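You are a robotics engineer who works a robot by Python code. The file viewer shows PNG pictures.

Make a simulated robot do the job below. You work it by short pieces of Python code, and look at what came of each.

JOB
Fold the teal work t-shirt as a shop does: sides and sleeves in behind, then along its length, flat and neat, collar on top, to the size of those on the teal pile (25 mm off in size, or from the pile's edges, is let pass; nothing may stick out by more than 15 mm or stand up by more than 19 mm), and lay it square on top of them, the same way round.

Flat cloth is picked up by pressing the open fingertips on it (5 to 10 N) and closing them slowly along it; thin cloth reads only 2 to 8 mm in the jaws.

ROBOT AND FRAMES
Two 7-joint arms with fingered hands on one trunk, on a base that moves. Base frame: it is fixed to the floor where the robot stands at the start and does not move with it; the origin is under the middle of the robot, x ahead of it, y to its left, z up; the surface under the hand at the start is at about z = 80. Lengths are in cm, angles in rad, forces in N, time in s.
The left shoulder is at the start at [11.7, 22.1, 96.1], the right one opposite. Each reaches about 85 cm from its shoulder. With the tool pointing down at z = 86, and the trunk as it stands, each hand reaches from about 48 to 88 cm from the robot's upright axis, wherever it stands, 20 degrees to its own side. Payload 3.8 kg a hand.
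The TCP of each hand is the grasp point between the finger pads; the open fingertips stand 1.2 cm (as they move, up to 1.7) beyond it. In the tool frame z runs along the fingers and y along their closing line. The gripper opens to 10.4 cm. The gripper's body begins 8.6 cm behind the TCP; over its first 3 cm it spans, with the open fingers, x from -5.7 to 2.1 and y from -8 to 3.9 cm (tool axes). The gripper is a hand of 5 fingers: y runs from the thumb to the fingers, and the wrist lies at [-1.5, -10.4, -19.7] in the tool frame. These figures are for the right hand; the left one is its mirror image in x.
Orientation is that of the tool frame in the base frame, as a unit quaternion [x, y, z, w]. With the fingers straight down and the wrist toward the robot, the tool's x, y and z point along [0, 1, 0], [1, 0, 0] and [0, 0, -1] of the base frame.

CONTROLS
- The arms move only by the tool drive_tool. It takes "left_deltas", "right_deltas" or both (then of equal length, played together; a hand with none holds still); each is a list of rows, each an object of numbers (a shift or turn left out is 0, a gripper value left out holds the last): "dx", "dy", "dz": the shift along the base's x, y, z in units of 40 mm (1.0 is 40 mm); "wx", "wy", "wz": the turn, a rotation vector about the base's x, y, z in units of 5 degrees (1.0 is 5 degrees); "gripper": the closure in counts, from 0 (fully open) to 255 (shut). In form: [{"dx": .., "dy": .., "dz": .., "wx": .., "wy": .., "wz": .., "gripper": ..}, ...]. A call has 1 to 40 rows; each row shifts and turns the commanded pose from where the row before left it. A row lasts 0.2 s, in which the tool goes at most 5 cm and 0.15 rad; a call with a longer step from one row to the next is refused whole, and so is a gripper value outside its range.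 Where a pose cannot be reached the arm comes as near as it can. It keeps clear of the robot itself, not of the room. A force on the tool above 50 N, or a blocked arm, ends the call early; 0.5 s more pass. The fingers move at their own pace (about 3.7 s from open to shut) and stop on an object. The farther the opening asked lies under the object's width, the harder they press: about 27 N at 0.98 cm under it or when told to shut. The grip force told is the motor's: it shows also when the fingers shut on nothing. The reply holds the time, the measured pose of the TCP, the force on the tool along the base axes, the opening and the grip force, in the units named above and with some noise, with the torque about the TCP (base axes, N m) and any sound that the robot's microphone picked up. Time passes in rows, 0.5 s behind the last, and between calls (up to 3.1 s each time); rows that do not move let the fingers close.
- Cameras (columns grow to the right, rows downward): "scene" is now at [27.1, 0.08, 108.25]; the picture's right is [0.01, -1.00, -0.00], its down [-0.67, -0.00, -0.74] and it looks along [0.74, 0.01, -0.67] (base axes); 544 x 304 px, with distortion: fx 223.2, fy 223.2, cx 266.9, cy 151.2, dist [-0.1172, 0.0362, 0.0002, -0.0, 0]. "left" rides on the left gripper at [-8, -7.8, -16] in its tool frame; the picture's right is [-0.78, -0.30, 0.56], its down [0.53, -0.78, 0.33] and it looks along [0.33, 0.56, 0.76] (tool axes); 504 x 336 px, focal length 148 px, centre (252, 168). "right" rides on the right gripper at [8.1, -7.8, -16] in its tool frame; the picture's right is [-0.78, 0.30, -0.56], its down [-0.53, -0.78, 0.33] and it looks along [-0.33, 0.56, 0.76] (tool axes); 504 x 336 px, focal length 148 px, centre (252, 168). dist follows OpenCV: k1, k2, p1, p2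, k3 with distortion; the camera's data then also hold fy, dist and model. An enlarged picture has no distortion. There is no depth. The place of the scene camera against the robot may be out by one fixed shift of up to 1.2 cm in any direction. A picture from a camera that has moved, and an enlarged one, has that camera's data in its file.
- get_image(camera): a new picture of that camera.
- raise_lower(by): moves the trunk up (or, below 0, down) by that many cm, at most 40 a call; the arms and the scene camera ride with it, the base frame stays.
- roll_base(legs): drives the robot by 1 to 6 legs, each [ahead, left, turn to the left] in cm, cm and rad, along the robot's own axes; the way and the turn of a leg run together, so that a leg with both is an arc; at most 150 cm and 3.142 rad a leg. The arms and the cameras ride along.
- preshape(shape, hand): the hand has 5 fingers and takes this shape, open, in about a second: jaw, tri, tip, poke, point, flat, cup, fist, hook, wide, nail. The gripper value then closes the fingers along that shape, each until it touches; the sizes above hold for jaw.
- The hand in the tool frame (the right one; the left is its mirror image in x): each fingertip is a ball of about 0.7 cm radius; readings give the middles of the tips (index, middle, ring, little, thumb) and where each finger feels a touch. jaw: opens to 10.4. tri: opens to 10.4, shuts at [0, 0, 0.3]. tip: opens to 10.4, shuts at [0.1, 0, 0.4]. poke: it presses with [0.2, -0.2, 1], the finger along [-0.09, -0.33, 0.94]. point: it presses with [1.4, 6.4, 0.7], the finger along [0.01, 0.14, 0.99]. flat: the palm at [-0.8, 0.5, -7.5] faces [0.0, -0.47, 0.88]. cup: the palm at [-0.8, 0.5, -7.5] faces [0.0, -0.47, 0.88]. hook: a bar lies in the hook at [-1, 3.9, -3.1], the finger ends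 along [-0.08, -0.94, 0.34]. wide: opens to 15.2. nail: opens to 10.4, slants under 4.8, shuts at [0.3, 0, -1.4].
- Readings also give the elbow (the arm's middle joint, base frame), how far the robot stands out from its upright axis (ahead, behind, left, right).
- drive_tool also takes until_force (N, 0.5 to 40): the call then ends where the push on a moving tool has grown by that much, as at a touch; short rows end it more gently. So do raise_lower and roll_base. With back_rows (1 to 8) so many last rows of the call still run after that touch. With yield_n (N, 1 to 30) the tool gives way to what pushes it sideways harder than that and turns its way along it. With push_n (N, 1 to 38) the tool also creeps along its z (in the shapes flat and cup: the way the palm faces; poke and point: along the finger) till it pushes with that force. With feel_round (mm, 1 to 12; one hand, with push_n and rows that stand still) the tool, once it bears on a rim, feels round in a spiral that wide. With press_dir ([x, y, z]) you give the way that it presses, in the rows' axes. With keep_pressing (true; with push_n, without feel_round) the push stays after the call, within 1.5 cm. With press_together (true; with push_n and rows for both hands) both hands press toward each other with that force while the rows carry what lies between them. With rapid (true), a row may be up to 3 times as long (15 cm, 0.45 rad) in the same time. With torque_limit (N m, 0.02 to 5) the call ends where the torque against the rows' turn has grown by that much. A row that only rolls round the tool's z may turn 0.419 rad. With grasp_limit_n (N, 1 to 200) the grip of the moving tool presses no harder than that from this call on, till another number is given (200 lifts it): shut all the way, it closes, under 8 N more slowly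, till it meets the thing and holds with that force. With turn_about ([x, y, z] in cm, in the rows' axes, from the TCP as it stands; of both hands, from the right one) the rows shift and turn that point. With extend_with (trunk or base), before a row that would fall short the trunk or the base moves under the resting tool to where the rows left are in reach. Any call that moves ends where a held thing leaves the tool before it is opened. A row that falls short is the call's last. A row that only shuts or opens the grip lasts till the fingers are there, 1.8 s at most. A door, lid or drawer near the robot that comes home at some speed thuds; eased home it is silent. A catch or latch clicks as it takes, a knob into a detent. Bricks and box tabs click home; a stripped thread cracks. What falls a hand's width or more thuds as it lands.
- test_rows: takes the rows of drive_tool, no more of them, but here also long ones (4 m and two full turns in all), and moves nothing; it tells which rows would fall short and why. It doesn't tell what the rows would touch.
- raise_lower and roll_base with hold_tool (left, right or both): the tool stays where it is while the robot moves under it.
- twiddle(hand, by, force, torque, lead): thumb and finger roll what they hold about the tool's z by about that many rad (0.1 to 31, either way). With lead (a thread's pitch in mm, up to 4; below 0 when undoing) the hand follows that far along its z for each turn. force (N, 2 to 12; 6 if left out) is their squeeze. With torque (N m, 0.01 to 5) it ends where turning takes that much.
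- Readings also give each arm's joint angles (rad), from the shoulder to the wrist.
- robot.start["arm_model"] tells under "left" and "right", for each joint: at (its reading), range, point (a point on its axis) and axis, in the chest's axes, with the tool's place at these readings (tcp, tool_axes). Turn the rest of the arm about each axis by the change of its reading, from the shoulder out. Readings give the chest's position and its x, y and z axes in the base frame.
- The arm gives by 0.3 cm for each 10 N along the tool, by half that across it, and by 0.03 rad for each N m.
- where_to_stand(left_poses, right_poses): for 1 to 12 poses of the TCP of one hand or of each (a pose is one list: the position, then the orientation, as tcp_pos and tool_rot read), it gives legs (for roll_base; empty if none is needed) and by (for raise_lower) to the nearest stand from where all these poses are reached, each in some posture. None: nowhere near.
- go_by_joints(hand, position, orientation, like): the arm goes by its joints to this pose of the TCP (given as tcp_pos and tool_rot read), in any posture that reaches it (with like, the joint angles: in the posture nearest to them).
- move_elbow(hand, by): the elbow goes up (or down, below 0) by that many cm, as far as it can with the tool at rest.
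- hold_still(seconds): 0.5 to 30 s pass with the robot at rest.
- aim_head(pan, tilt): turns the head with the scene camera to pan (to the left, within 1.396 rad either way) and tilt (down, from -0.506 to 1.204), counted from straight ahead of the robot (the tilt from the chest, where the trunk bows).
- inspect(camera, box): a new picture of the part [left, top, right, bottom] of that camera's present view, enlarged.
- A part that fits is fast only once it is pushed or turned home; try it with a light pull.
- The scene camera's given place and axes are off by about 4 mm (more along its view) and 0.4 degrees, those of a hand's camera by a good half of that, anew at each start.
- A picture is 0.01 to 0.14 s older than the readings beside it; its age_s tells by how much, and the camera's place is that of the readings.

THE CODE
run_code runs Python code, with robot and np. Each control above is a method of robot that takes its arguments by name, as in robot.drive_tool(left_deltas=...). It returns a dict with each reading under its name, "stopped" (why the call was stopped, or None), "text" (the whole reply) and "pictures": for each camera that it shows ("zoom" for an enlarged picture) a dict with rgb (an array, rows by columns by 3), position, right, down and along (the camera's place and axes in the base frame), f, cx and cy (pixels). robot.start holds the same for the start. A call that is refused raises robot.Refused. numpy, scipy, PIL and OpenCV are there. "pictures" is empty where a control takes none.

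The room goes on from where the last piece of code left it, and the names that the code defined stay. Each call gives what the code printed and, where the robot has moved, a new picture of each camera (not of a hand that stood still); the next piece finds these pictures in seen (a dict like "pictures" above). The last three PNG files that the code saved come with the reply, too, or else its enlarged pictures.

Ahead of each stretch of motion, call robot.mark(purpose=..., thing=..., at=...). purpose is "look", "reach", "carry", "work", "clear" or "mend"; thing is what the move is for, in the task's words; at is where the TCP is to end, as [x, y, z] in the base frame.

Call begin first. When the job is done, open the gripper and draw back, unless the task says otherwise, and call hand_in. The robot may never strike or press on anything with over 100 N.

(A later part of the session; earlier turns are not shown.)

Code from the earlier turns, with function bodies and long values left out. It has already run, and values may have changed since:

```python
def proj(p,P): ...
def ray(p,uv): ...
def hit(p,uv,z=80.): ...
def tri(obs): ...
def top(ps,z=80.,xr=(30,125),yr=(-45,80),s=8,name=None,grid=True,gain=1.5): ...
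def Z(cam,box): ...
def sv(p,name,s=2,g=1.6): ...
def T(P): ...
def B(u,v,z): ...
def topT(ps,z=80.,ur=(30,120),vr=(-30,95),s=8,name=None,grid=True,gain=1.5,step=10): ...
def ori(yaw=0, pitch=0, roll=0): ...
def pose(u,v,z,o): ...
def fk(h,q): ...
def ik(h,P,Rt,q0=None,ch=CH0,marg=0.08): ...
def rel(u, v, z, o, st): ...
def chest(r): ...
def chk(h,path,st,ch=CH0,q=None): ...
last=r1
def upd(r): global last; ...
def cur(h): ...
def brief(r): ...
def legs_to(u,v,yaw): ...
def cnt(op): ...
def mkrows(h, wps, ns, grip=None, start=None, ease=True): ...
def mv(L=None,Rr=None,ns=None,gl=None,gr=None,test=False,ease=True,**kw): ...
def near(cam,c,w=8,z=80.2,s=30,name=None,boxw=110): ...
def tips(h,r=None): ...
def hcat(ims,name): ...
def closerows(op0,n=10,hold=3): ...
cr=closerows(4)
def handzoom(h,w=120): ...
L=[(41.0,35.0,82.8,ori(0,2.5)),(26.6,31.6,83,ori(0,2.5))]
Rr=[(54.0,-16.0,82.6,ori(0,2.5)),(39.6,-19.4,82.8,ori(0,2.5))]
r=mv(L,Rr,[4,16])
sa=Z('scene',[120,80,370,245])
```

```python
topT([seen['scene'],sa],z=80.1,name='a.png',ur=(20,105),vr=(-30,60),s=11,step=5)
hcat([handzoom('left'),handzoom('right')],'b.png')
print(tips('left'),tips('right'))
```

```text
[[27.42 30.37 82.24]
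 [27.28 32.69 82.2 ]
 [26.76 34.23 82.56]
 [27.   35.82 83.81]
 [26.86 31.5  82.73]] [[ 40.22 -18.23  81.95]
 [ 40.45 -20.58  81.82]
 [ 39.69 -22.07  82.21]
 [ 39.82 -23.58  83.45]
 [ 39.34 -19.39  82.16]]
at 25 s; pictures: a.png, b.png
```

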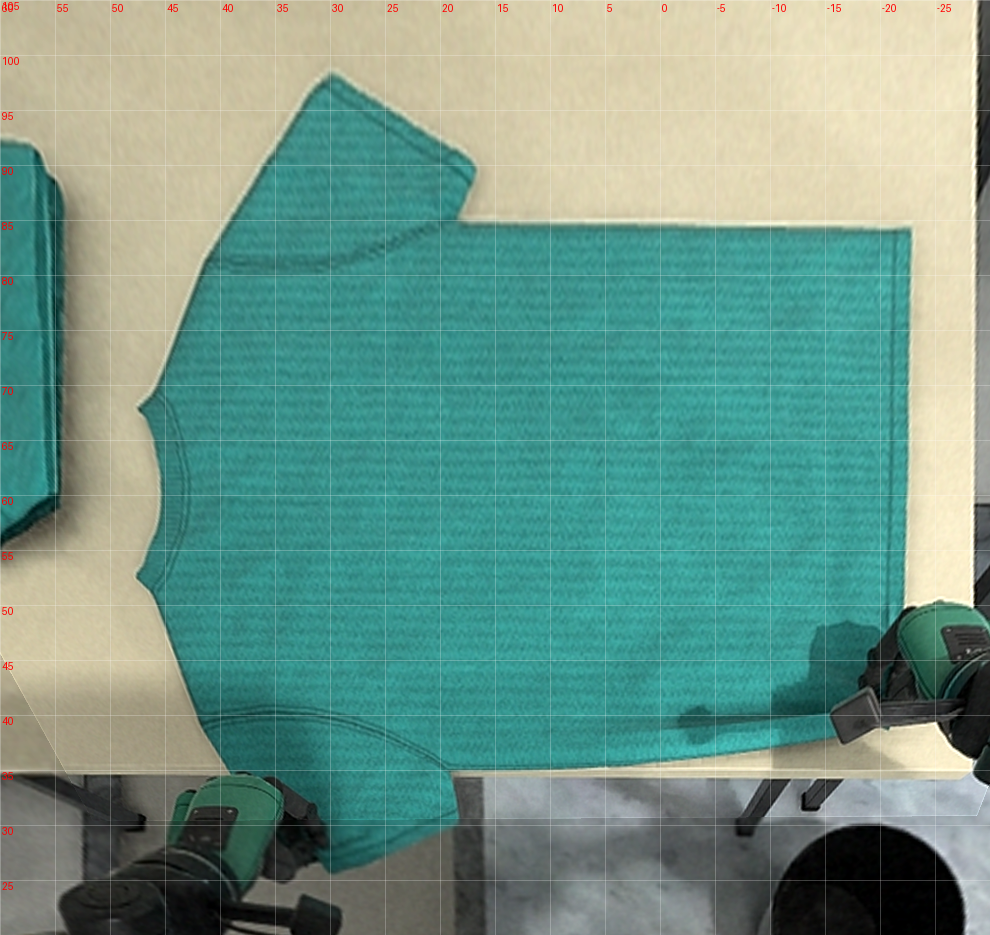

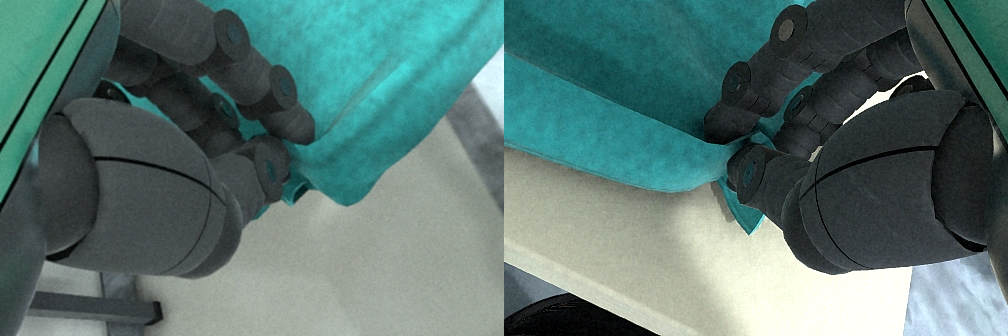

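```python
L1=[(30.5,31.4,88,ori(0,2)),(38,31.3,93.5,ori(0,0)),(48,31.2,95.5,ori(0,-8))]
R1=[(40.2,-19.4,84.5,ori(0,0)),(42.3,-19.4,86.3,ori(0,-5)),(45.3,-19.4,87,ori(0,-12))]
mv(L1,R1,[5,5,6],test=True)
L2=[(48,31.2,95.5,ori(0,-8)),(57,31.1,92,ori(0,-20)),(63.5,31,84,ori(0,-32)),(65,31,83,ori(0,-32)),(71,31,83,ori(0,-32))]
R2=[(45.3,-19.4,87,ori(0,-12)),(48.3,-19.5,85.6,ori(0,-24)),(50,-19.5,83,ori(0,-35)),(57,-19.5,83,ori(0,-35))]
for st in [(9,9,0),(12,10,0),(14,10,0),(16,11,0)]:
    print(st,chk('left',L2,st,chest(last),last['left_joint angles']),chk('right',R2,st,chest(last),last['right_joint angles']))
```

```text
every row is in reach
left fingertips at the last pose, as now bent (base frame): [[54.6, 17.6, 95.0], [55.1, 19.8, 95.0], [55.0, 21.4, 95.5], [55.7, 22.9, 96.7], [54.4, 18.7, 95.6]]
right fingertips at the last pose, as now bent (base frame): [[40.3, -28.6, 86.5], [39.9, -31.0, 86.4], [38.9, -32.3, 87.0], [39.0, -33.9, 88.1], [39.2, -29.6, 86.9]]
(9, 9, 0) ([0.0, 0.0, 0.0, 0.0, 2.8], array([ 1.2 ,  0.11, -1.08,  0.19,  1.05, -1.12,  0.07])) ([0.0, 0.0, 0.0, 0.0], array([ 0.99,  0.76, -1.26,  1.2 ,  1.19, -1.26,  0.43]))
(12, 10, 0) ([0.0, 0.0, 0.0, 0.0, 0.5], array([ 1.19,  0.11, -1.13,  0.21,  1.1 , -1.15,  0.09])) ([0.0, 0.0, 0.0, 0.0], array([ 0.94,  0.87, -1.27,  1.36,  1.19, -1.25,  0.48]))
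(14, 10, 0) ([0.2, 0.0, 0.0, 0.0, 0.0], array([ 1.1 ,  0.3 , -1.16,  0.59,  1.08, -1.23,  0.27])) ([0.0, 0.0, 0.0, 0.0], array([ 0.92,  0.93, -1.27,  1.46,  1.18, -1.24,  0.52]))
(16, 11, 0) ([1.8, 0.0, 0.0, 0.0, 0.0], array([ 1.04,  0.39, -1.15,  0.82,  1.04, -1.27,  0.39])) ([0.0, 0.0, 0.0, 0.0], array([ 0.88,  1.01, -1.27,  1.54,  1.18, -1.22,  0.54]))
at 25 s; pictures: scene
```

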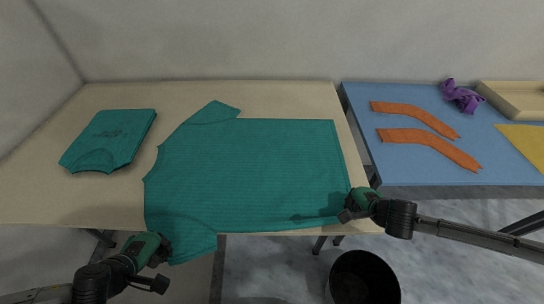

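```python
robot.mark(purpose='work',thing='teal work t-shirt (fold near side and sleeve in)',at=list(B(64,31,83)))
r=mv(L1,R1,[6,6,7])
sa=Z('scene',[120,80,370,245]); sv(sa,'a.png')
```

```text
t 28.8 stopped None stand [0.38 4.8 ] 0.3
  left [48.06 31.22 95.56] z [-0.14 -0.   -0.99] y [ 0.99  0.   -0.14] F [0.2, 0.0, 0.0] open 0.1 grip 26.8 elb [ 14.1   52.48 119.39]
  right [ 45.31 -19.38  86.96] z [-0.21  0.   -0.98] y [ 0.98  0.   -0.21] F [0.0, -0.1, -0.4] open 0.1 grip 26.5 elb [ 15.42 -41.74 117.9 ]
  | left joints allow a turn about the tool's z of: [3.316, -2.443]
  | right joints allow a turn about the tool's z of: [2.443, -3.142]
at 29 s; pictures: scene, right, left, a.png
```

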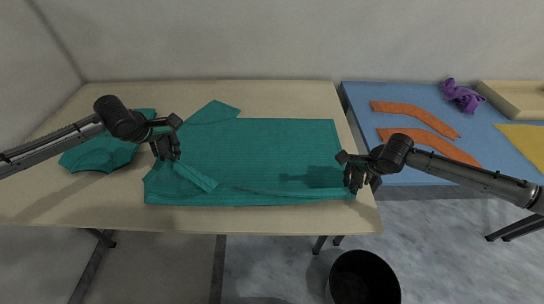

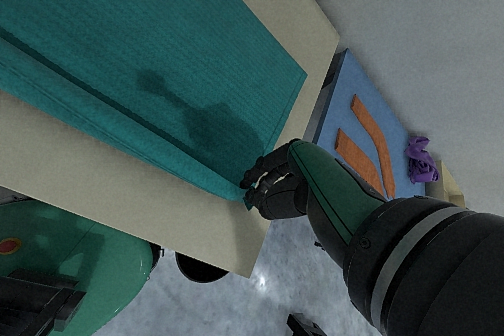

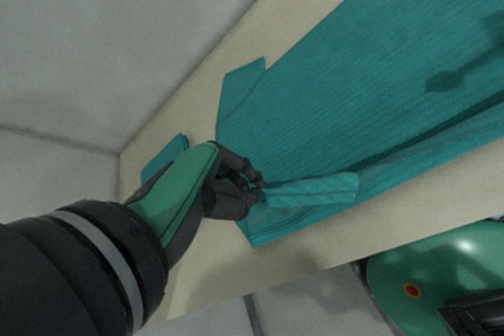

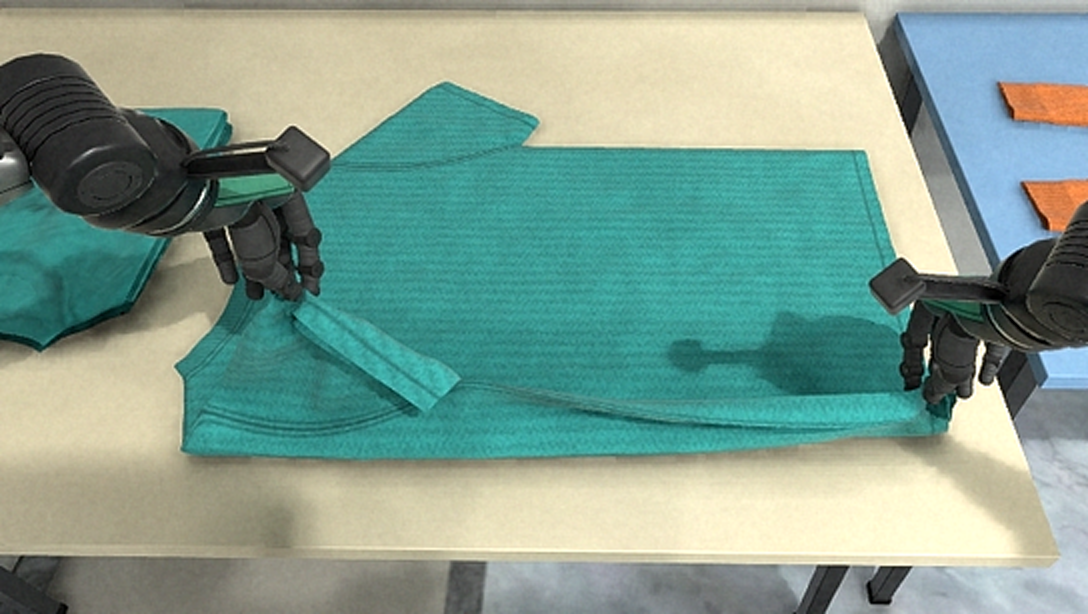

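```python
r=upd(robot.roll_base(legs=legs_to(13,13,0),hold_tool='both')); brief(r)
L2=[(56,31.1,92.5,ori(0,-22)),(62.5,31,85,ori(0,-38))]
R2=[(47.8,-19.5,85.8,ori(0,-26)),(49.6,-19.5,83.8,ori(0,-40))]
mv(L2,R2,[6,7],test=True)
r=mv(L2,R2,[6,7])
sa=Z('scene',[100,100,420,280]); sv(sa,'a.png')
topT([sa],z=80.5,name='b.png',ur=(30,105),vr=(-30,60),s=11,step=5)
```

```text
t 32.8 stopped None stand [12.75 12.6 ] 0.0
  left [47.94 31.27 95.49] z [-0.14 -0.   -0.99] y [ 0.99 -0.   -0.14] F [0.1, 0.0, -0.3] open 0.1 grip 26.7 elb [ 24.26  61.36 119.1 ]
  right [ 45.31 -19.39  86.95] z [-0.21 -0.   -0.98] y [ 0.98 -0.   -0.21] F [0.3, 0.0, -0.5] open 0.1 grip 26.6 elb [ 17.17 -38.43 125.7 ]
every row is in reach
left fingertips at the last pose, as now bent (base frame): [[68.2, 14.0, 84.2], [68.6, 16.1, 84.3], [68.9, 17.7, 84.9], [70.1, 19.1, 85.7], [68.3, 15.0, 85.0]]
right fingertips at the last pose, as now bent (base frame): [[44.1, -29.8, 83.0], [43.7, -32.1, 82.9], [43.0, -33.5, 83.7], [43.5, -35.1, 84.5], [43.4, -30.8, 83.9]]
t 36.4 stopped None stand [12.74 12.58] 0.0
  left [62.45 30.93 85.09] z [-0.62 -0.   -0.79] y [ 0.79 -0.   -0.62] F [-0.1, -0.3, -0.2] open 0.08 grip 27.0 elb [ 37.4   46.85 113.3 ]
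  right [ 49.49 -19.52  83.83] z [-0.64  0.   -0.77] y [ 0.77  0.   -0.64] F [0.6, -0.4, -0.2] open 0.1 grip 27.5 elb [ 26.56 -34.37 118.1 ]
  | left joints allow a turn about the tool's z of: [1.047, -1.222]
  | right joints allow a turn about the tool's z of: [2.269, -1.745]
at 37 s; pictures: scene, right, left, a.png, b.png
```

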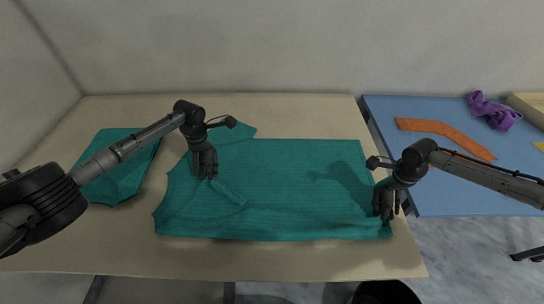

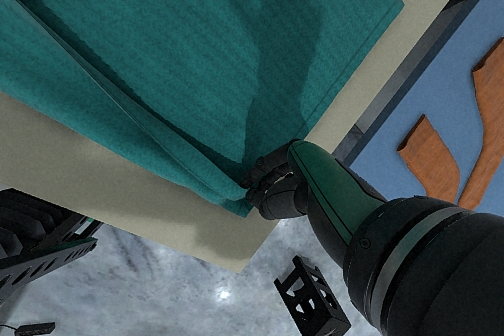

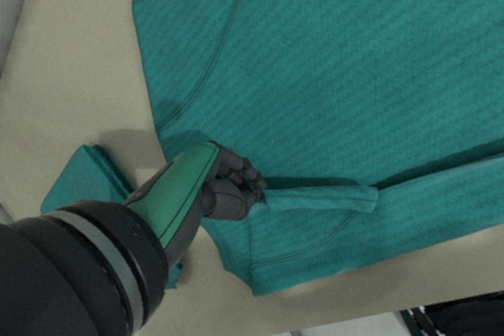

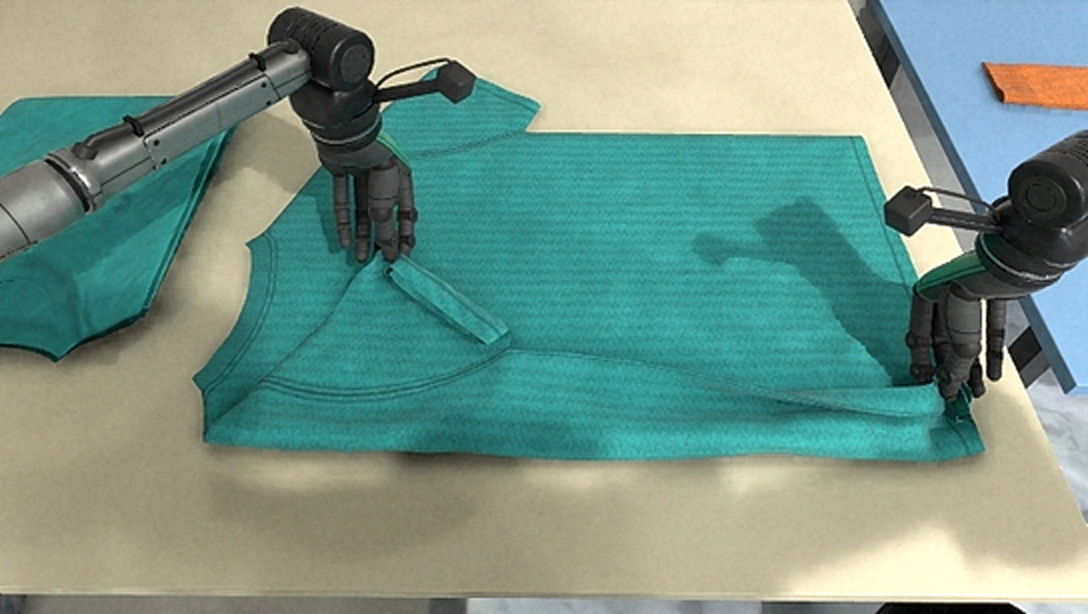

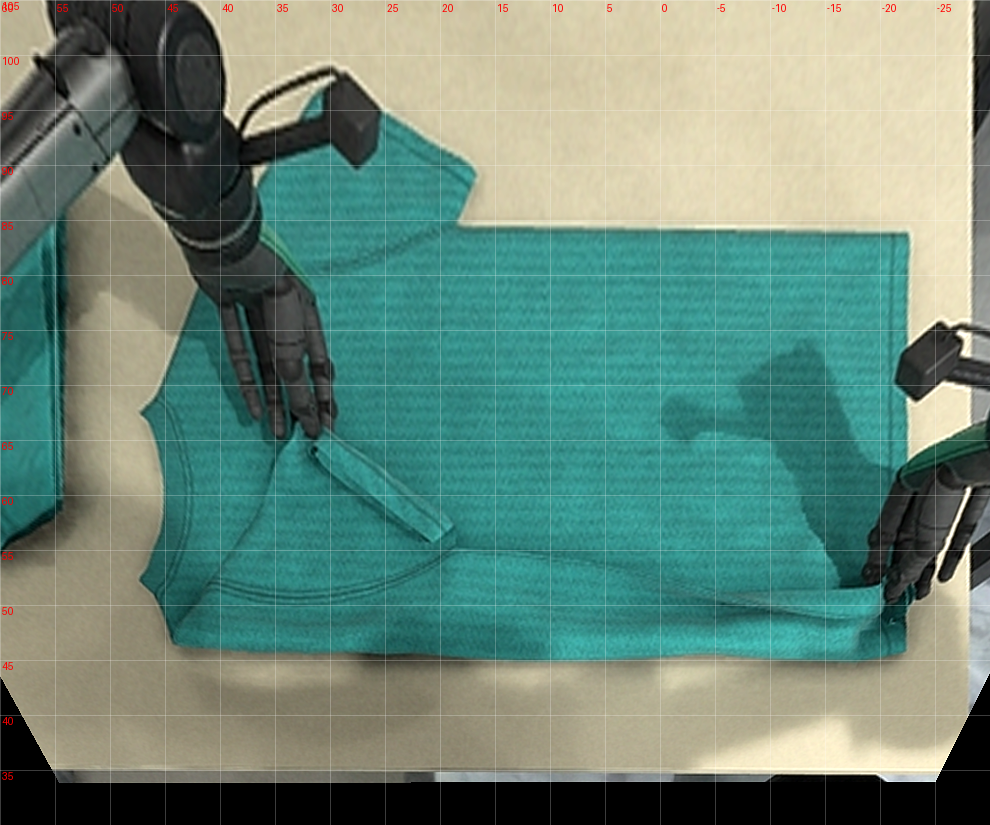

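```python
r=mv([(64.6,31,83.8,ori(0,-42))],[(50.9,-19.5,83.5,ori(0,-44))],[5])
robot.mark(purpose='clear',thing='teal work t-shirt (near side)',at=list(B(69,31,86)))
L=[(64.8,31,83.8,ori(0,-42)),(69,31,84.5,ori(0,-36))]; Rr=[(51.1,-19.5,83.5,ori(0,-44)),(56,-19.5,84.2,ori(0,-36))]
r=mv(L,Rr,[6,6],gl=cnt(3),gr=cnt(3))
sa=Z('scene',[100,100,420,280]); sv(sa,'a.png')
topT([sa],z=80.5,name='b.png',ur=(30,105),vr=(-30,60),s=11,step=5)
```

```text
t 38.6 stopped None stand [12.75 12.58] 0.0
  left [64.51 30.98 83.74] z [-0.67  0.01 -0.75] y [ 0.75  0.   -0.67] F [0.0, -0.1, -0.4] open 0.08 grip 27.2 elb [ 39.54  42.35 113.91]
  right [ 50.93 -19.5   83.48] z [-0.7  -0.   -0.72] y [ 0.72  0.01 -0.7 ] F [0.7, -0.3, -0.4] open 0.1 grip 27.6 elb [ 28.71 -32.71 116.89]
  | left joints allow a turn about the tool's z of: [0.524, -0.698]
  | right joints allow a turn about the tool's z of: [2.094, -1.396]
t 41.9 stopped None stand [12.74 12.58] 0.0
  left [69.11 31.06 84.47] z [-0.59 -0.   -0.81] y [ 0.81 -0.   -0.59] F [-0.4, 0.3, -0.1] open 2.91 grip 0.1 elb [ 41.21  38.87 115.62]
  right [ 56.04 -19.54  84.25] z [-0.59  0.   -0.81] y [ 0.81 -0.   -0.59] F [0.2, -0.4, 0.0] open 3.12 grip 0.0 elb [ 29.87 -31.91 116.8 ]
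  | left joints allow a turn about the tool's z of: [0.349, -0.524]
  | right joints allow a turn about the tool's z of: [1.92, -1.222]
at 42 s; pictures: scene, right, left, a.png, b.png
```

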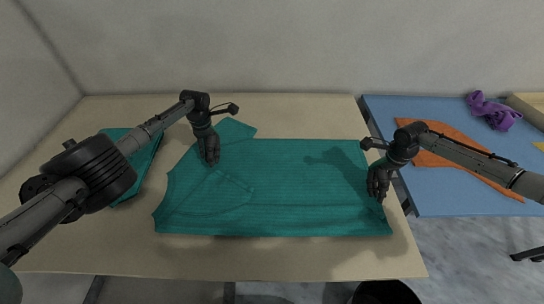

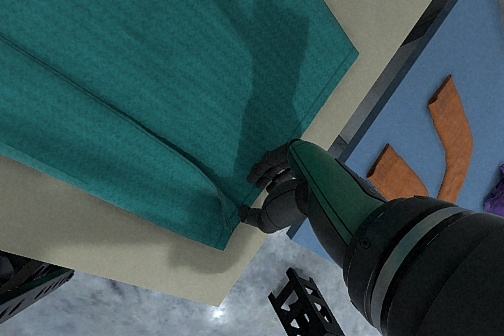

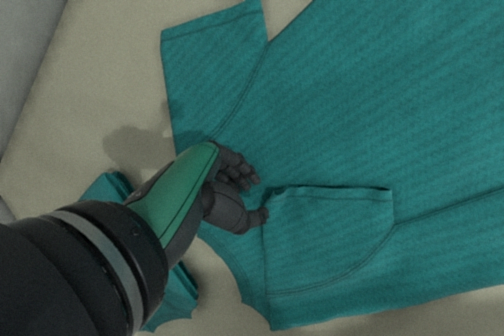

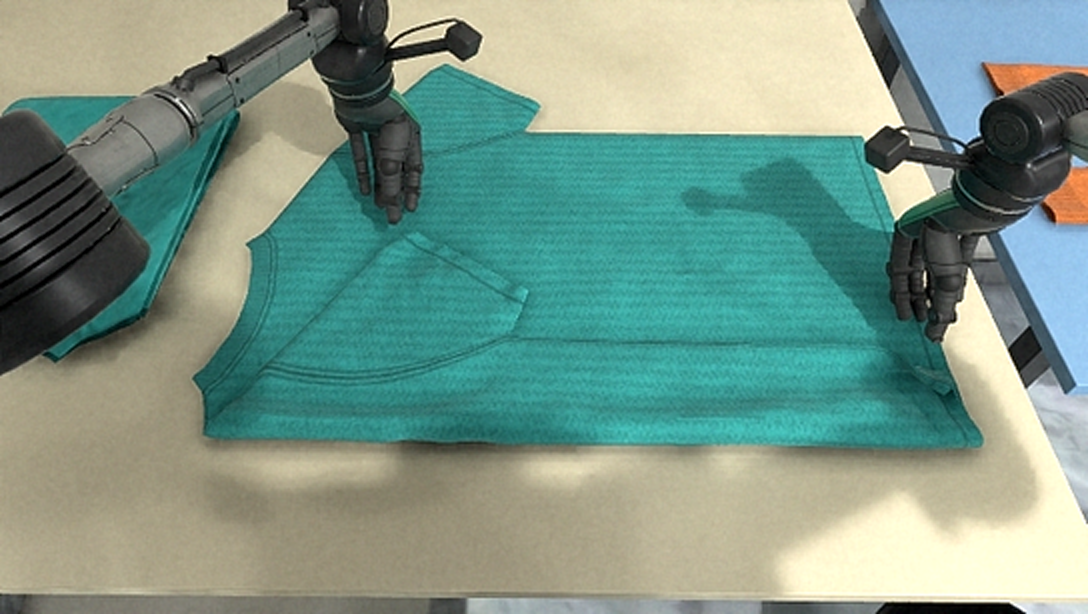

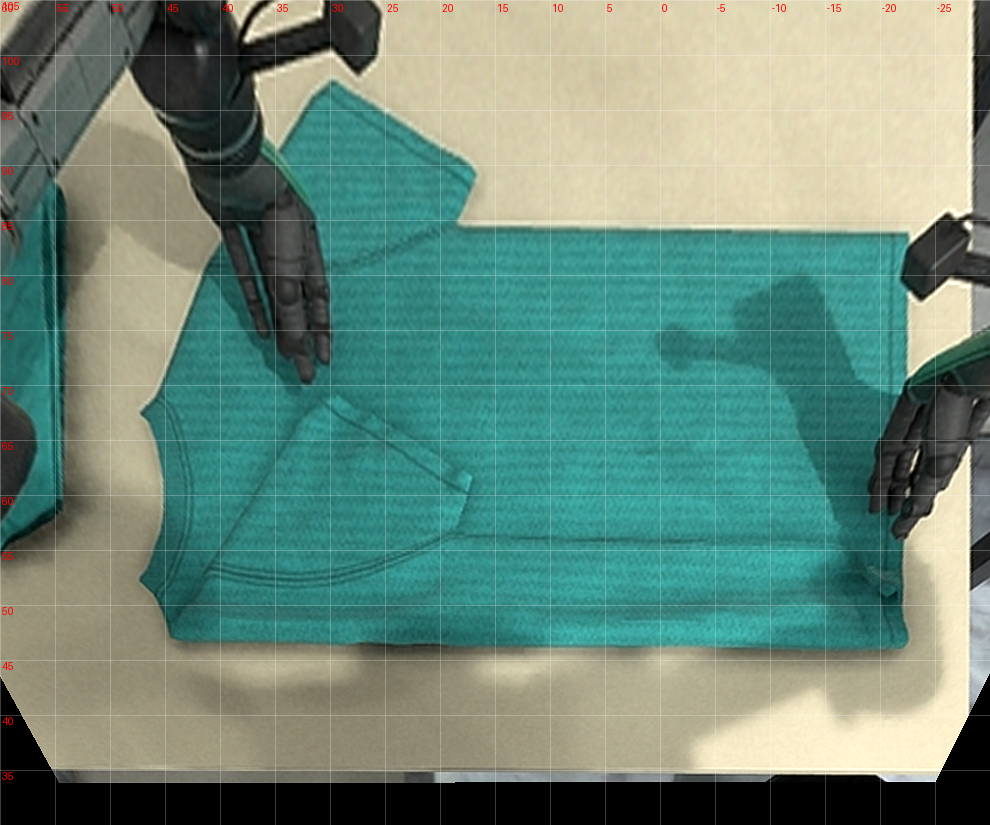

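```python
qa=Z('right',[150,150,290,260]); qb=Z('scene',[345,185,405,245]); qc=Z('left',[240,150,420,250])
sv(qa,'a.png',g=2.2); sv(qb,'b.png',g=2); sv(qc,'c.png')
```

```text
at 42 s; pictures: a.png, b.png, c.png
```

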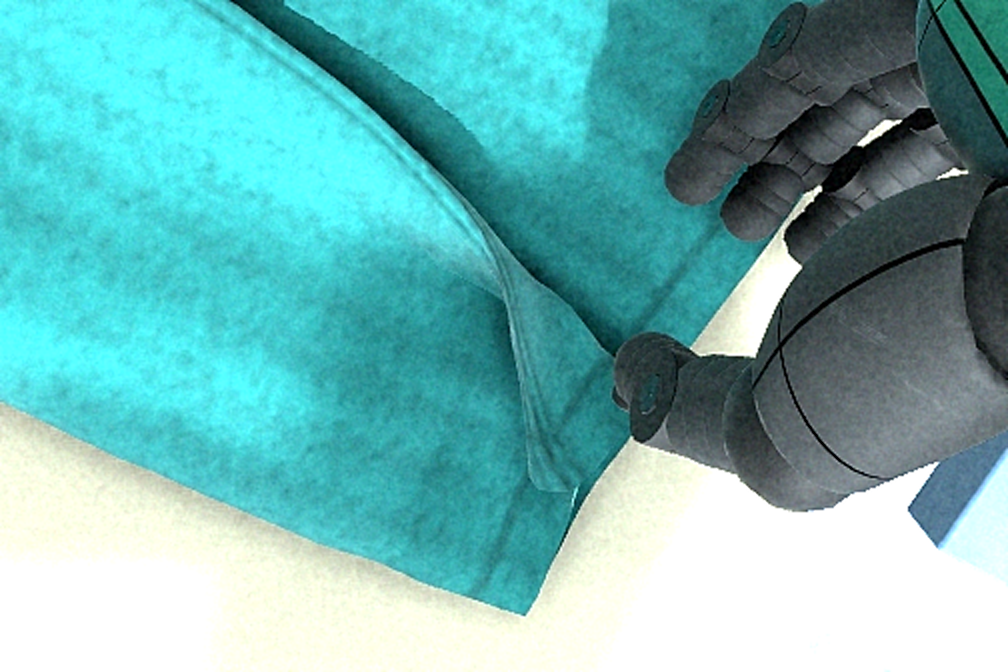

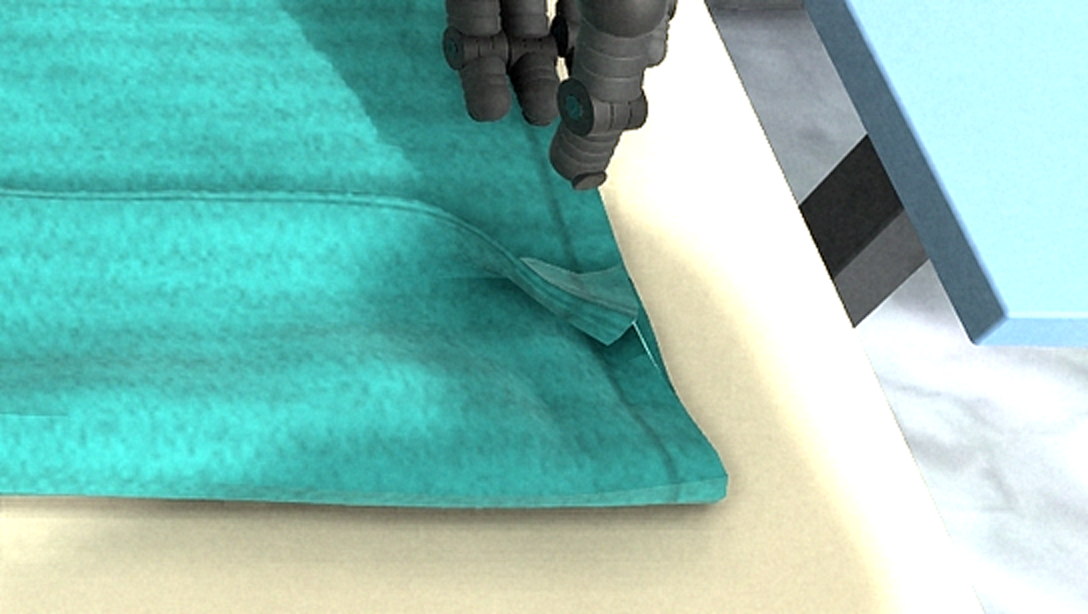

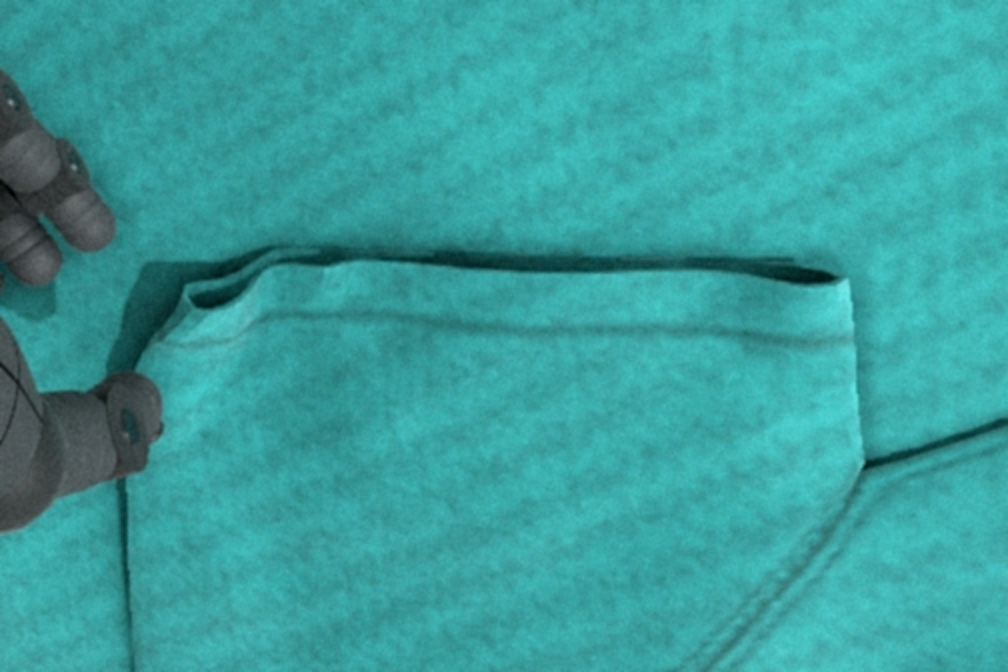

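```python
for a,b in [((535,488),(608,343)),((578,488),(637,318)),((500,265),(520,262)),((525,612),(725,495))]:
    X,e=tri([(qa,np.array(a)/2),(qb,np.array(b)/2)]); print(T(X),e)
robot.mark(purpose='work',thing='teal work t-shirt (smooth the hem corner)',at=list(B(57,-19.8,82.9)))
r=mv(None,[(51,-19.7,86.6,ori(0,-30)),(46.2,-19.8,85.6,ori(0,-25)),(46.2,-19.8,83.7,ori(0,-25)),(49.5,-19.8,83.0,ori(0,-25)),(56.5,-19.8,82.85,ori(0,-25))],[3,3,3,4,7])
qa=Z('right',[150,150,290,260]); qb=Z('scene',[345,185,405,245])
sv(qa,'a.png',g=2.0); sv(qb,'b.png',g=2)
```

```text
[ 49.87 -19.91  82.43] [array([-4.9, -4.6]), array([ 5.9, -0.6])]
[ 50.45 -20.71  82.82] [array([-3.7, -3.3]), array([ 4.3, -0.6])]
[ 53.2  -17.73  81.  ] [array([10.7, 14. ]), array([-15.3,  -1.9])]
[ 46.09 -22.37  80.92] [array([-3.8, -3.4]), array([ 5.1, -0.7])]
t 46.4 stopped None stand [12.74 12.58] 0.0
  left [69.08 31.01 84.52] z [-0.59 -0.   -0.81] y [ 0.81 -0.   -0.59] F [0.1, 0.0, -0.3] open 2.91 grip 0.1 elb [ 41.21  38.87 115.62]
  right [ 56.46 -19.74  82.84] z [-0.43 -0.   -0.9 ] y [ 0.9  -0.   -0.43] F [0.0, -0.3, -0.1] open 3.12 grip 0.1 elb [ 27.42 -33.61 117.39]
  | right joints allow a turn about the tool's z of: [2.269, -1.571]
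at 46 s; pictures: scene, right, a.png, b.png
```

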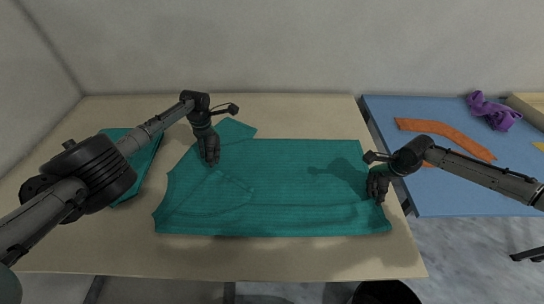

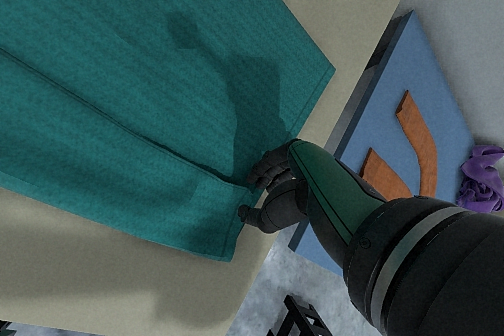

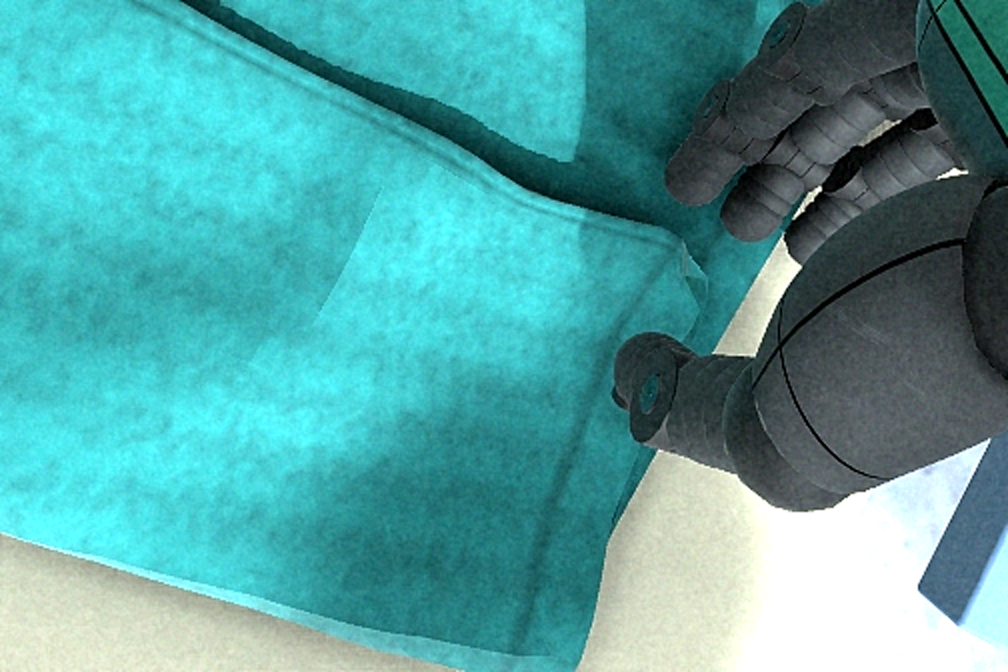

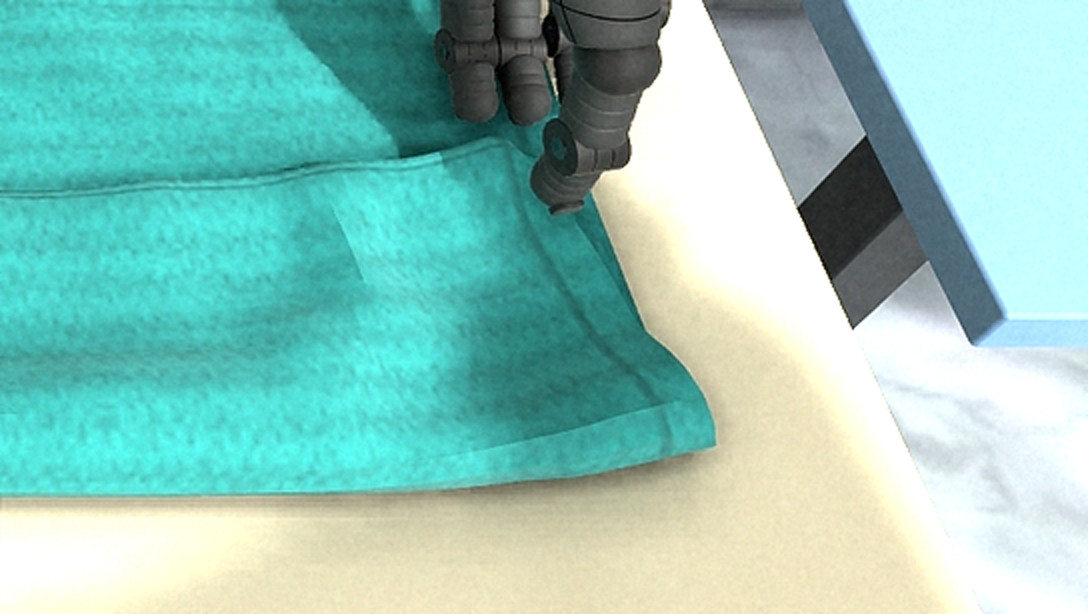

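```python
sa=Z('scene',[100,100,420,280])
topT([sa],z=80.5,name='b.png',ur=(30,105),vr=(-30,60),s=11,step=5)
for u in (93,95.5,97):
    r=robot.where_to_stand(left_poses=[pose(u,30,81.4,ori()),pose(u,30,85,ori())],right_poses=[pose(81.7,-20.2,81.2,ori())]); print(u,r['legs'],r['by'])
CHn=chest(last); print(CHn)
def chz(dz): return (CHn[0]+[0,0,dz],CHn[1])
for dz in (0,-8,-14):
  for st in [(20,13,0),(19,13,-12),(21,13,-12),(19,13,-18),(23,13,0)]:
    print(dz,st,chk('left',[(95.5,30,81.4,ori()),(95.5,30,85,ori())],st,chz(dz),last['left_joint angles'])[0],chk('right',[(81.7,-20.2,81.2,ori())],st,chz(dz),last['right_joint angles'])[0])
```

```text
93 [[15.0, 0.0, 0.0]] -20.0
95.5 [[15.0, 0.0, 0.0]] -20.0
97 [[15.0, 0.0, 0.0]] -20.0
(array([ -1.99467898,   0.28399957, 127.8       ]), array([[ 9.99448945e-01,  8.31086479e-04,  3.22569591e-02],
       [-8.52803995e-04,  9.99958384e-01, -1.36343997e-04],
       [-3.22000000e-02,  1.00000000e-04,  9.99500000e-01]]))
0 (20, 13, 0) [5.7, 4.5] [0.0]
0 (19, 13, -12) [2.7, 1.4] [0.2]
0 (21, 13, -12) [1.0, 0.0] [0.0]
0 (19, 13, -18) [0.8, 0.0] [2.0]
0 (23, 13, 0) [3.2, 1.9] [0.0]
-8 (20, 13, 0) [3.2, 2.3] [0.0]
-8 (19, 13, -12) [0.1, 0.0] [0.0]
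-8 (21, 13, -12) [0.0, 0.0] [0.0]
-8 (19, 13, -18) [0.0, 0.0] [0.0]
-8 (23, 13, 0) [0.6, 0.0] [0.0]
-14 (20, 13, 0) [1.9, 1.3] [0.0]
-14 (19, 13, -12) [0.0, 0.0] [0.0]
-14 (21, 13, -12) [0.0, 0.0] [0.0]
-14 (19, 13, -18) [0.0, 0.0] [0.0]
-14 (23, 13, 0) [0.0, 0.0] [0.0]
at 46 s; pictures: scene, b.png
```

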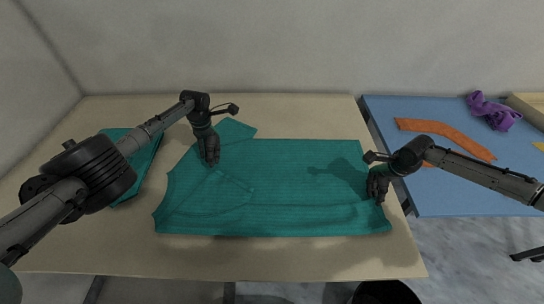

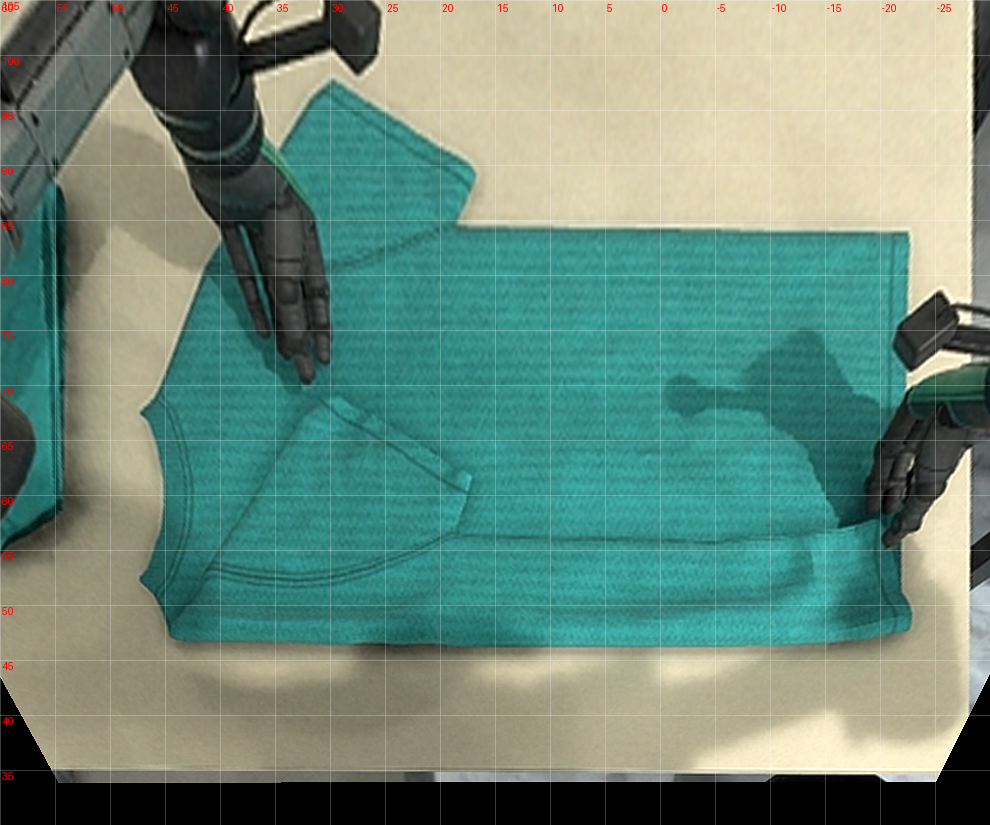

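```python
robot.mark(purpose='reach',thing='teal work t-shirt (far sleeve and hem corner)',at=list(B(95.5,30,85)))
r=mv([(71,30.7,88,ori(0,-20)),(77,30,89,ori(0,2))],[(60,-20,87,ori(0,-14)),(70,-20.2,88,ori(0,2))],[4,5],gl=cnt(3.4),gr=cnt(3.4))
r=upd(robot.raise_lower(by=-14,hold_tool='both')); brief(r); print(chest(r),r['trunk travel left (down, up)'])
CHn=chest(last)
for st in [(18,13,0),(20,13,0),(17,13,-8),(19,13,-8)]:
    print(st,chk('left',[(95.5,30,81.4,ori()),(95.5,30,85,ori()),(97,30,85,ori())],st,CHn,last['left_joint angles']),chk('right',[(81.7,-20.2,81.2,ori())],st,CHn,last['right_joint angles'])[0])
```

```text
t 48.8 stopped None stand [12.74 12.58] 0.0
  left [77.   29.92 88.97] z [ 0.04 -0.   -1.  ] y [1.   0.   0.04] F [0.0, 0.0, -0.1] open 3.25 grip 0.1 elb [ 37.58  47.34 114.01]
  right [ 70.04 -20.28  87.92] z [ 0.04  0.   -1.  ] y [1.   0.01 0.04] F [-0.5, 0.3, -0.2] open 3.43 grip 0.1 elb [ 29.18 -32.49 117.12]
  | left joints allow a turn about the tool's z of: [1.047, -1.222]
  | right joints allow a turn about the tool's z of: [2.094, -1.396]
t 51.6 stopped None stand [12.75 12.58] 0.0
  left [76.97 30.02 89.18] z [ 0.04  0.   -1.  ] y [1.   0.   0.04] F [0.2, 0.2, -0.1] open 3.25 grip 0.0 elb [ 40.47  51.96 103.6 ]
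  right [ 70.03 -20.29  88.15] z [ 0.04  0.   -1.  ] y [1.   0.   0.04] F [-0.4, 0.1, -0.4] open 3.43 grip 0.0 elb [ 29.05 -36.11 107.7 ]
(array([  1.72102942,   0.28732863, 113.48      ]), array([[ 9.86885513e-01,  8.31086479e-04,  1.61263078e-01],
       [-8.38762112e-04,  9.99958384e-01, -1.72280733e-04],
       [-1.61300000e-01,  0.00000000e+00,  9.86900000e-01]])) [-20.8, 24.8]
(18, 13, 0) ([0.3, 0.0, 1.1], array([ 1.55,  0.03, -1.01,  0.19,  0.87, -0.83,  0.19])) [0.0]
(20, 13, 0) ([0.0, 0.0, 0.0], array([ 1.47,  0.17, -1.07,  0.5 ,  0.85, -0.93,  0.34])) [0.0]
(17, 13, -8) ([0.0, 0.0, 0.0], array([ 1.46,  0.33, -1.04,  0.52,  0.87, -0.94,  0.33])) [0.0]
(19, 13, -8) ([0.0, 0.0, 0.0], array([ 1.39,  0.46, -1.06,  0.79,  0.84, -1.01,  0.46])) [0.0]
at 52 s; pictures: scene, right, left
```

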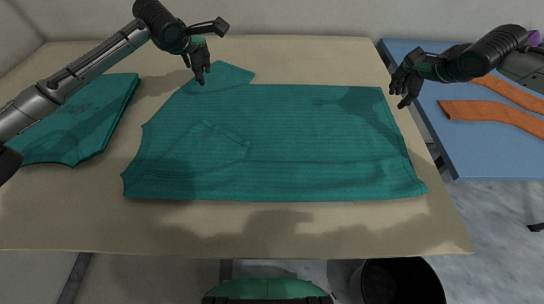

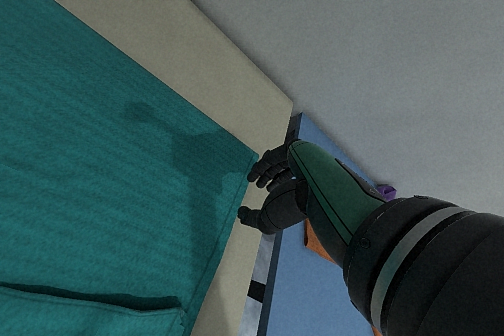

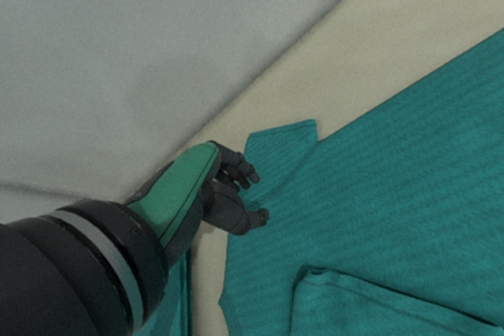

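```python
r=upd(robot.roll_base(legs=legs_to(19.8,13,0))); brief(r)
L=[(95.3,29.8,84.5,ori(0,2.5))]; Rr=[(81.6,-20.3,84.5,ori(0,2.5))]
mv(L,Rr,[7],test=True)
r=mv(L,Rr,[7])
ql,Il=near('left',(95,29)); qr,Ir=near('right',(81,-20))
hcat([Il,Ir],'b.png'); print(tips('left'),tips('right'))
```

```text
t 53.3 stopped None stand [19.7 12.8] -0.1
  left [83.97 30.34 88.9 ] z [ 0.03  0.   -1.  ] y [1.   0.   0.03] F [0.2, 0.0, -0.2] open 3.25 grip 0.0 elb [ 47.4   52.32 103.61]
  right [ 76.95 -19.88  87.93] z [ 0.04  0.01 -1.  ] y [1.   0.   0.04] F [-0.4, 0.1, -0.3] open 3.43 grip 0.0 elb [ 35.95 -35.68 107.69]
every row is in reach
left fingertips at the last pose, as now bent (base frame): [[101.8, 5.1, 84.3], [102.2, 6.7, 84.3], [102.6, 8.3, 84.7], [103.0, 9.8, 85.9], [97.1, 6.8, 84.2]]
right fingertips at the last pose, as now bent (base frame): [[76.8, -39.2, 84.3], [76.4, -40.8, 84.3], [76.1, -42.4, 84.7], [75.7, -43.9, 85.9], [71.9, -38.6, 84.2]]
t 55.1 stopped None stand [19.69 12.8 ] -0.1
  left [95.17 29.77 84.59] z [ 0.04 -0.   -1.  ] y [ 1.   -0.    0.04] F [0.0, 0.0, -0.1] open 3.25 grip 0.0 elb [ 52.63  41.86 104.41]
  right [ 81.49 -20.26  84.59] z [ 0.04 -0.   -1.  ] y [1.   0.   0.04] F [-0.5, 0.2, -0.4] open 3.43 grip 0.1 elb [ 39.38 -33.36 105.31]
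  | left joints allow a turn about the tool's z of: [0.524, -0.698]
  | right joints allow a turn about the tool's z of: [2.269, -1.571]
[[97.59 29.18 84.34]
 [97.58 30.88 84.36]
 [97.68 32.46 84.74]
 [97.74 34.04 85.92]
 [92.66 29.78 84.19]] [[ 83.88 -19.71  84.37]
 [ 83.94 -21.37  84.33]
 [ 84.06 -22.92  84.71]
 [ 84.06 -24.6   85.89]
 [ 79.04 -20.25  84.19]]
at 55 s; pictures: scene, right, left, b.png
```

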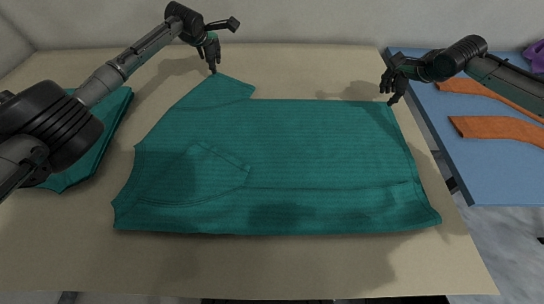

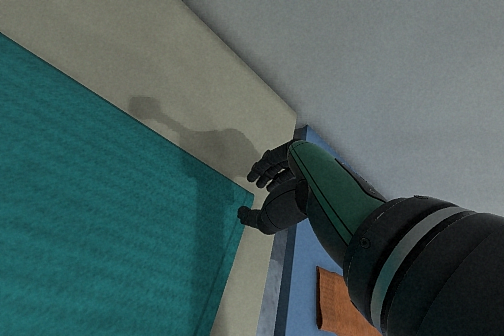

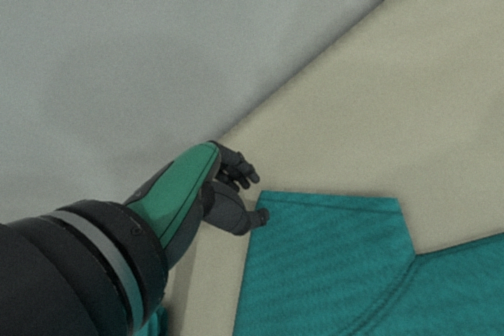

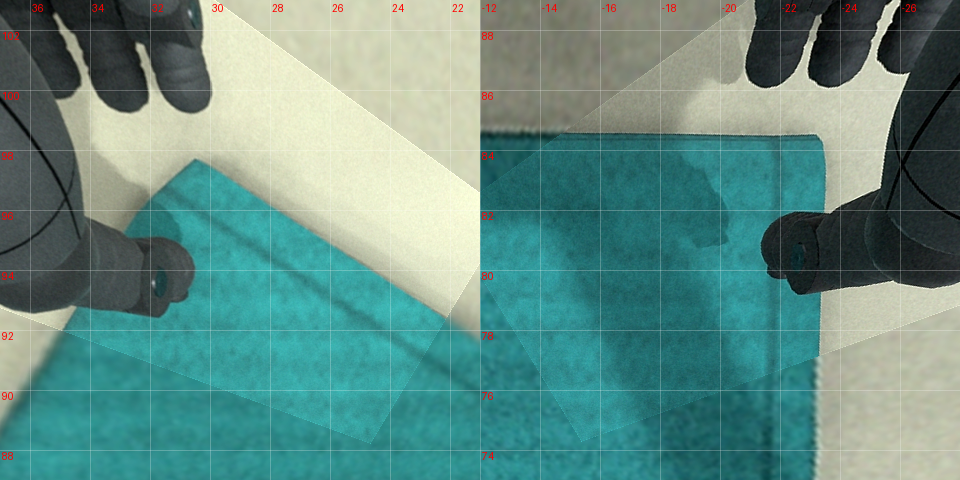

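```python
robot.mark(purpose='work',thing='teal work t-shirt (pinch far sleeve and hem corner)',at=list(B(94.4,30.2,81.4)))
r=mv([(94.4,30.2,81.75,ori(0,2.5))],[(81.6,-20.9,81.5,ori(0,2.5))],[5],until_force=3)
cr=[{'dx':0}]*6+closerows(3.4,9,3)
r=upd(robot.drive_tool(left_deltas=cr[:6],right_deltas=cr[:6],push_n=6)); brief(r); print(tips('left'),tips('right'))
r=upd(robot.drive_tool(left_deltas=cr[6:],right_deltas=cr[6:],push_n=7)); brief(r); print(tips('left'),tips('right'))
hcat([handzoom('left'),handzoom('right')],'a.png')
sa=Z('scene',[90,50,460,260])
topT([sa],z=80.3,name='b.png',ur=(35,105),vr=(-30,60),s=11,step=5)
```

```text
t 56.8 stopped None stand [19.69 12.8 ] -0.1
  left [94.48 30.22 81.79] z [ 0.04 -0.   -1.  ] y [1.   0.   0.04] F [0.1, -0.1, 0.0] open 3.25 grip 0.0 elb [ 52.06  42.44 102.99]
  right [ 81.6  -21.    81.46] z [ 0.05 -0.   -1.  ] y [1.   0.   0.05] F [-0.6, 0.2, 0.1] open 3.43 grip 0.2 elb [ 39.36 -33.18 104.4 ]
  | left joints allow a turn about the tool's z of: [0.524, -0.698]
  | right joints allow a turn about the tool's z of: [2.269, -1.396]
t 58.5 stopped None stand [19.69 12.8 ] -0.1
  left [94.4  30.17 81.45] z [ 0.04 -0.   -1.  ] y [ 1.   -0.    0.04] F [-0.3, 0.5, 5.6] open 3.43 grip 0.1 elb [ 52.05  42.12 102.91]
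  right [ 81.6  -20.91  81.37] z [ 0.04 -0.   -1.  ] y [1.   0.   0.04] F [-1.2, -0.5, 6.5] open 3.38 grip 0.1 elb [ 39.41 -33.05 104.31]
  | left_mean force: [-0.18, 0.07, 4.16]
  | right_mean force: [-1.06, 0.2, 5.26]
  | left joints allow a turn about the tool's z of: [0.524, -0.698]
  | right joints allow a turn about the tool's z of: [2.269, -1.396]
[[96.82 29.58 81.2 ]
 [96.81 31.28 81.22]
 [96.92 32.86 81.6 ]
 [96.97 34.44 82.78]
 [91.96 30.29 81.04]] [[ 83.99 -20.36  81.15]
 [ 84.05 -22.02  81.11]
 [ 84.17 -23.57  81.49]
 [ 84.17 -25.26  82.67]
 [ 79.15 -20.91  80.97]]
t 63.4 stopped None stand [19.69 12.8 ] -0.1
  left [94.46 30.06 81.27] z [ 0.05 -0.01 -1.  ] y [1.   0.   0.05] F [-1.2, -1.1, 7.9] open 0.42 grip 26.9 elb [ 52.05  42.12 102.7 ]
  right [ 81.64 -20.82  81.16] z [ 0.05  0.   -1.  ] y [1.   0.   0.05] F [0.4, 1.5, 7.5] open 0.49 grip 27.5 elb [ 39.4  -33.07 104.19]
  | left_mean force: [0.15, 0.24, 6.66]
  | right_mean force: [-0.3, 0.06, 6.4]
  | left joints allow a turn about the tool's z of: [0.524, -0.698]
  | right joints allow a turn about the tool's z of: [2.094, -1.396]
[[95.48 29.44 80.91]
 [95.2  31.24 81.07]
 [95.   32.79 81.19]
 [95.09 34.42 82.49]
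 [94.31 29.93 81.32]] [[ 82.6  -20.27  80.8 ]
 [ 82.39 -21.98  81.04]
 [ 82.09 -23.57  81.22]
 [ 82.27 -25.17  82.41]
 [ 81.26 -20.79  81.16]]
at 65 s; pictures: scene, right, left, a.png, b.png
```

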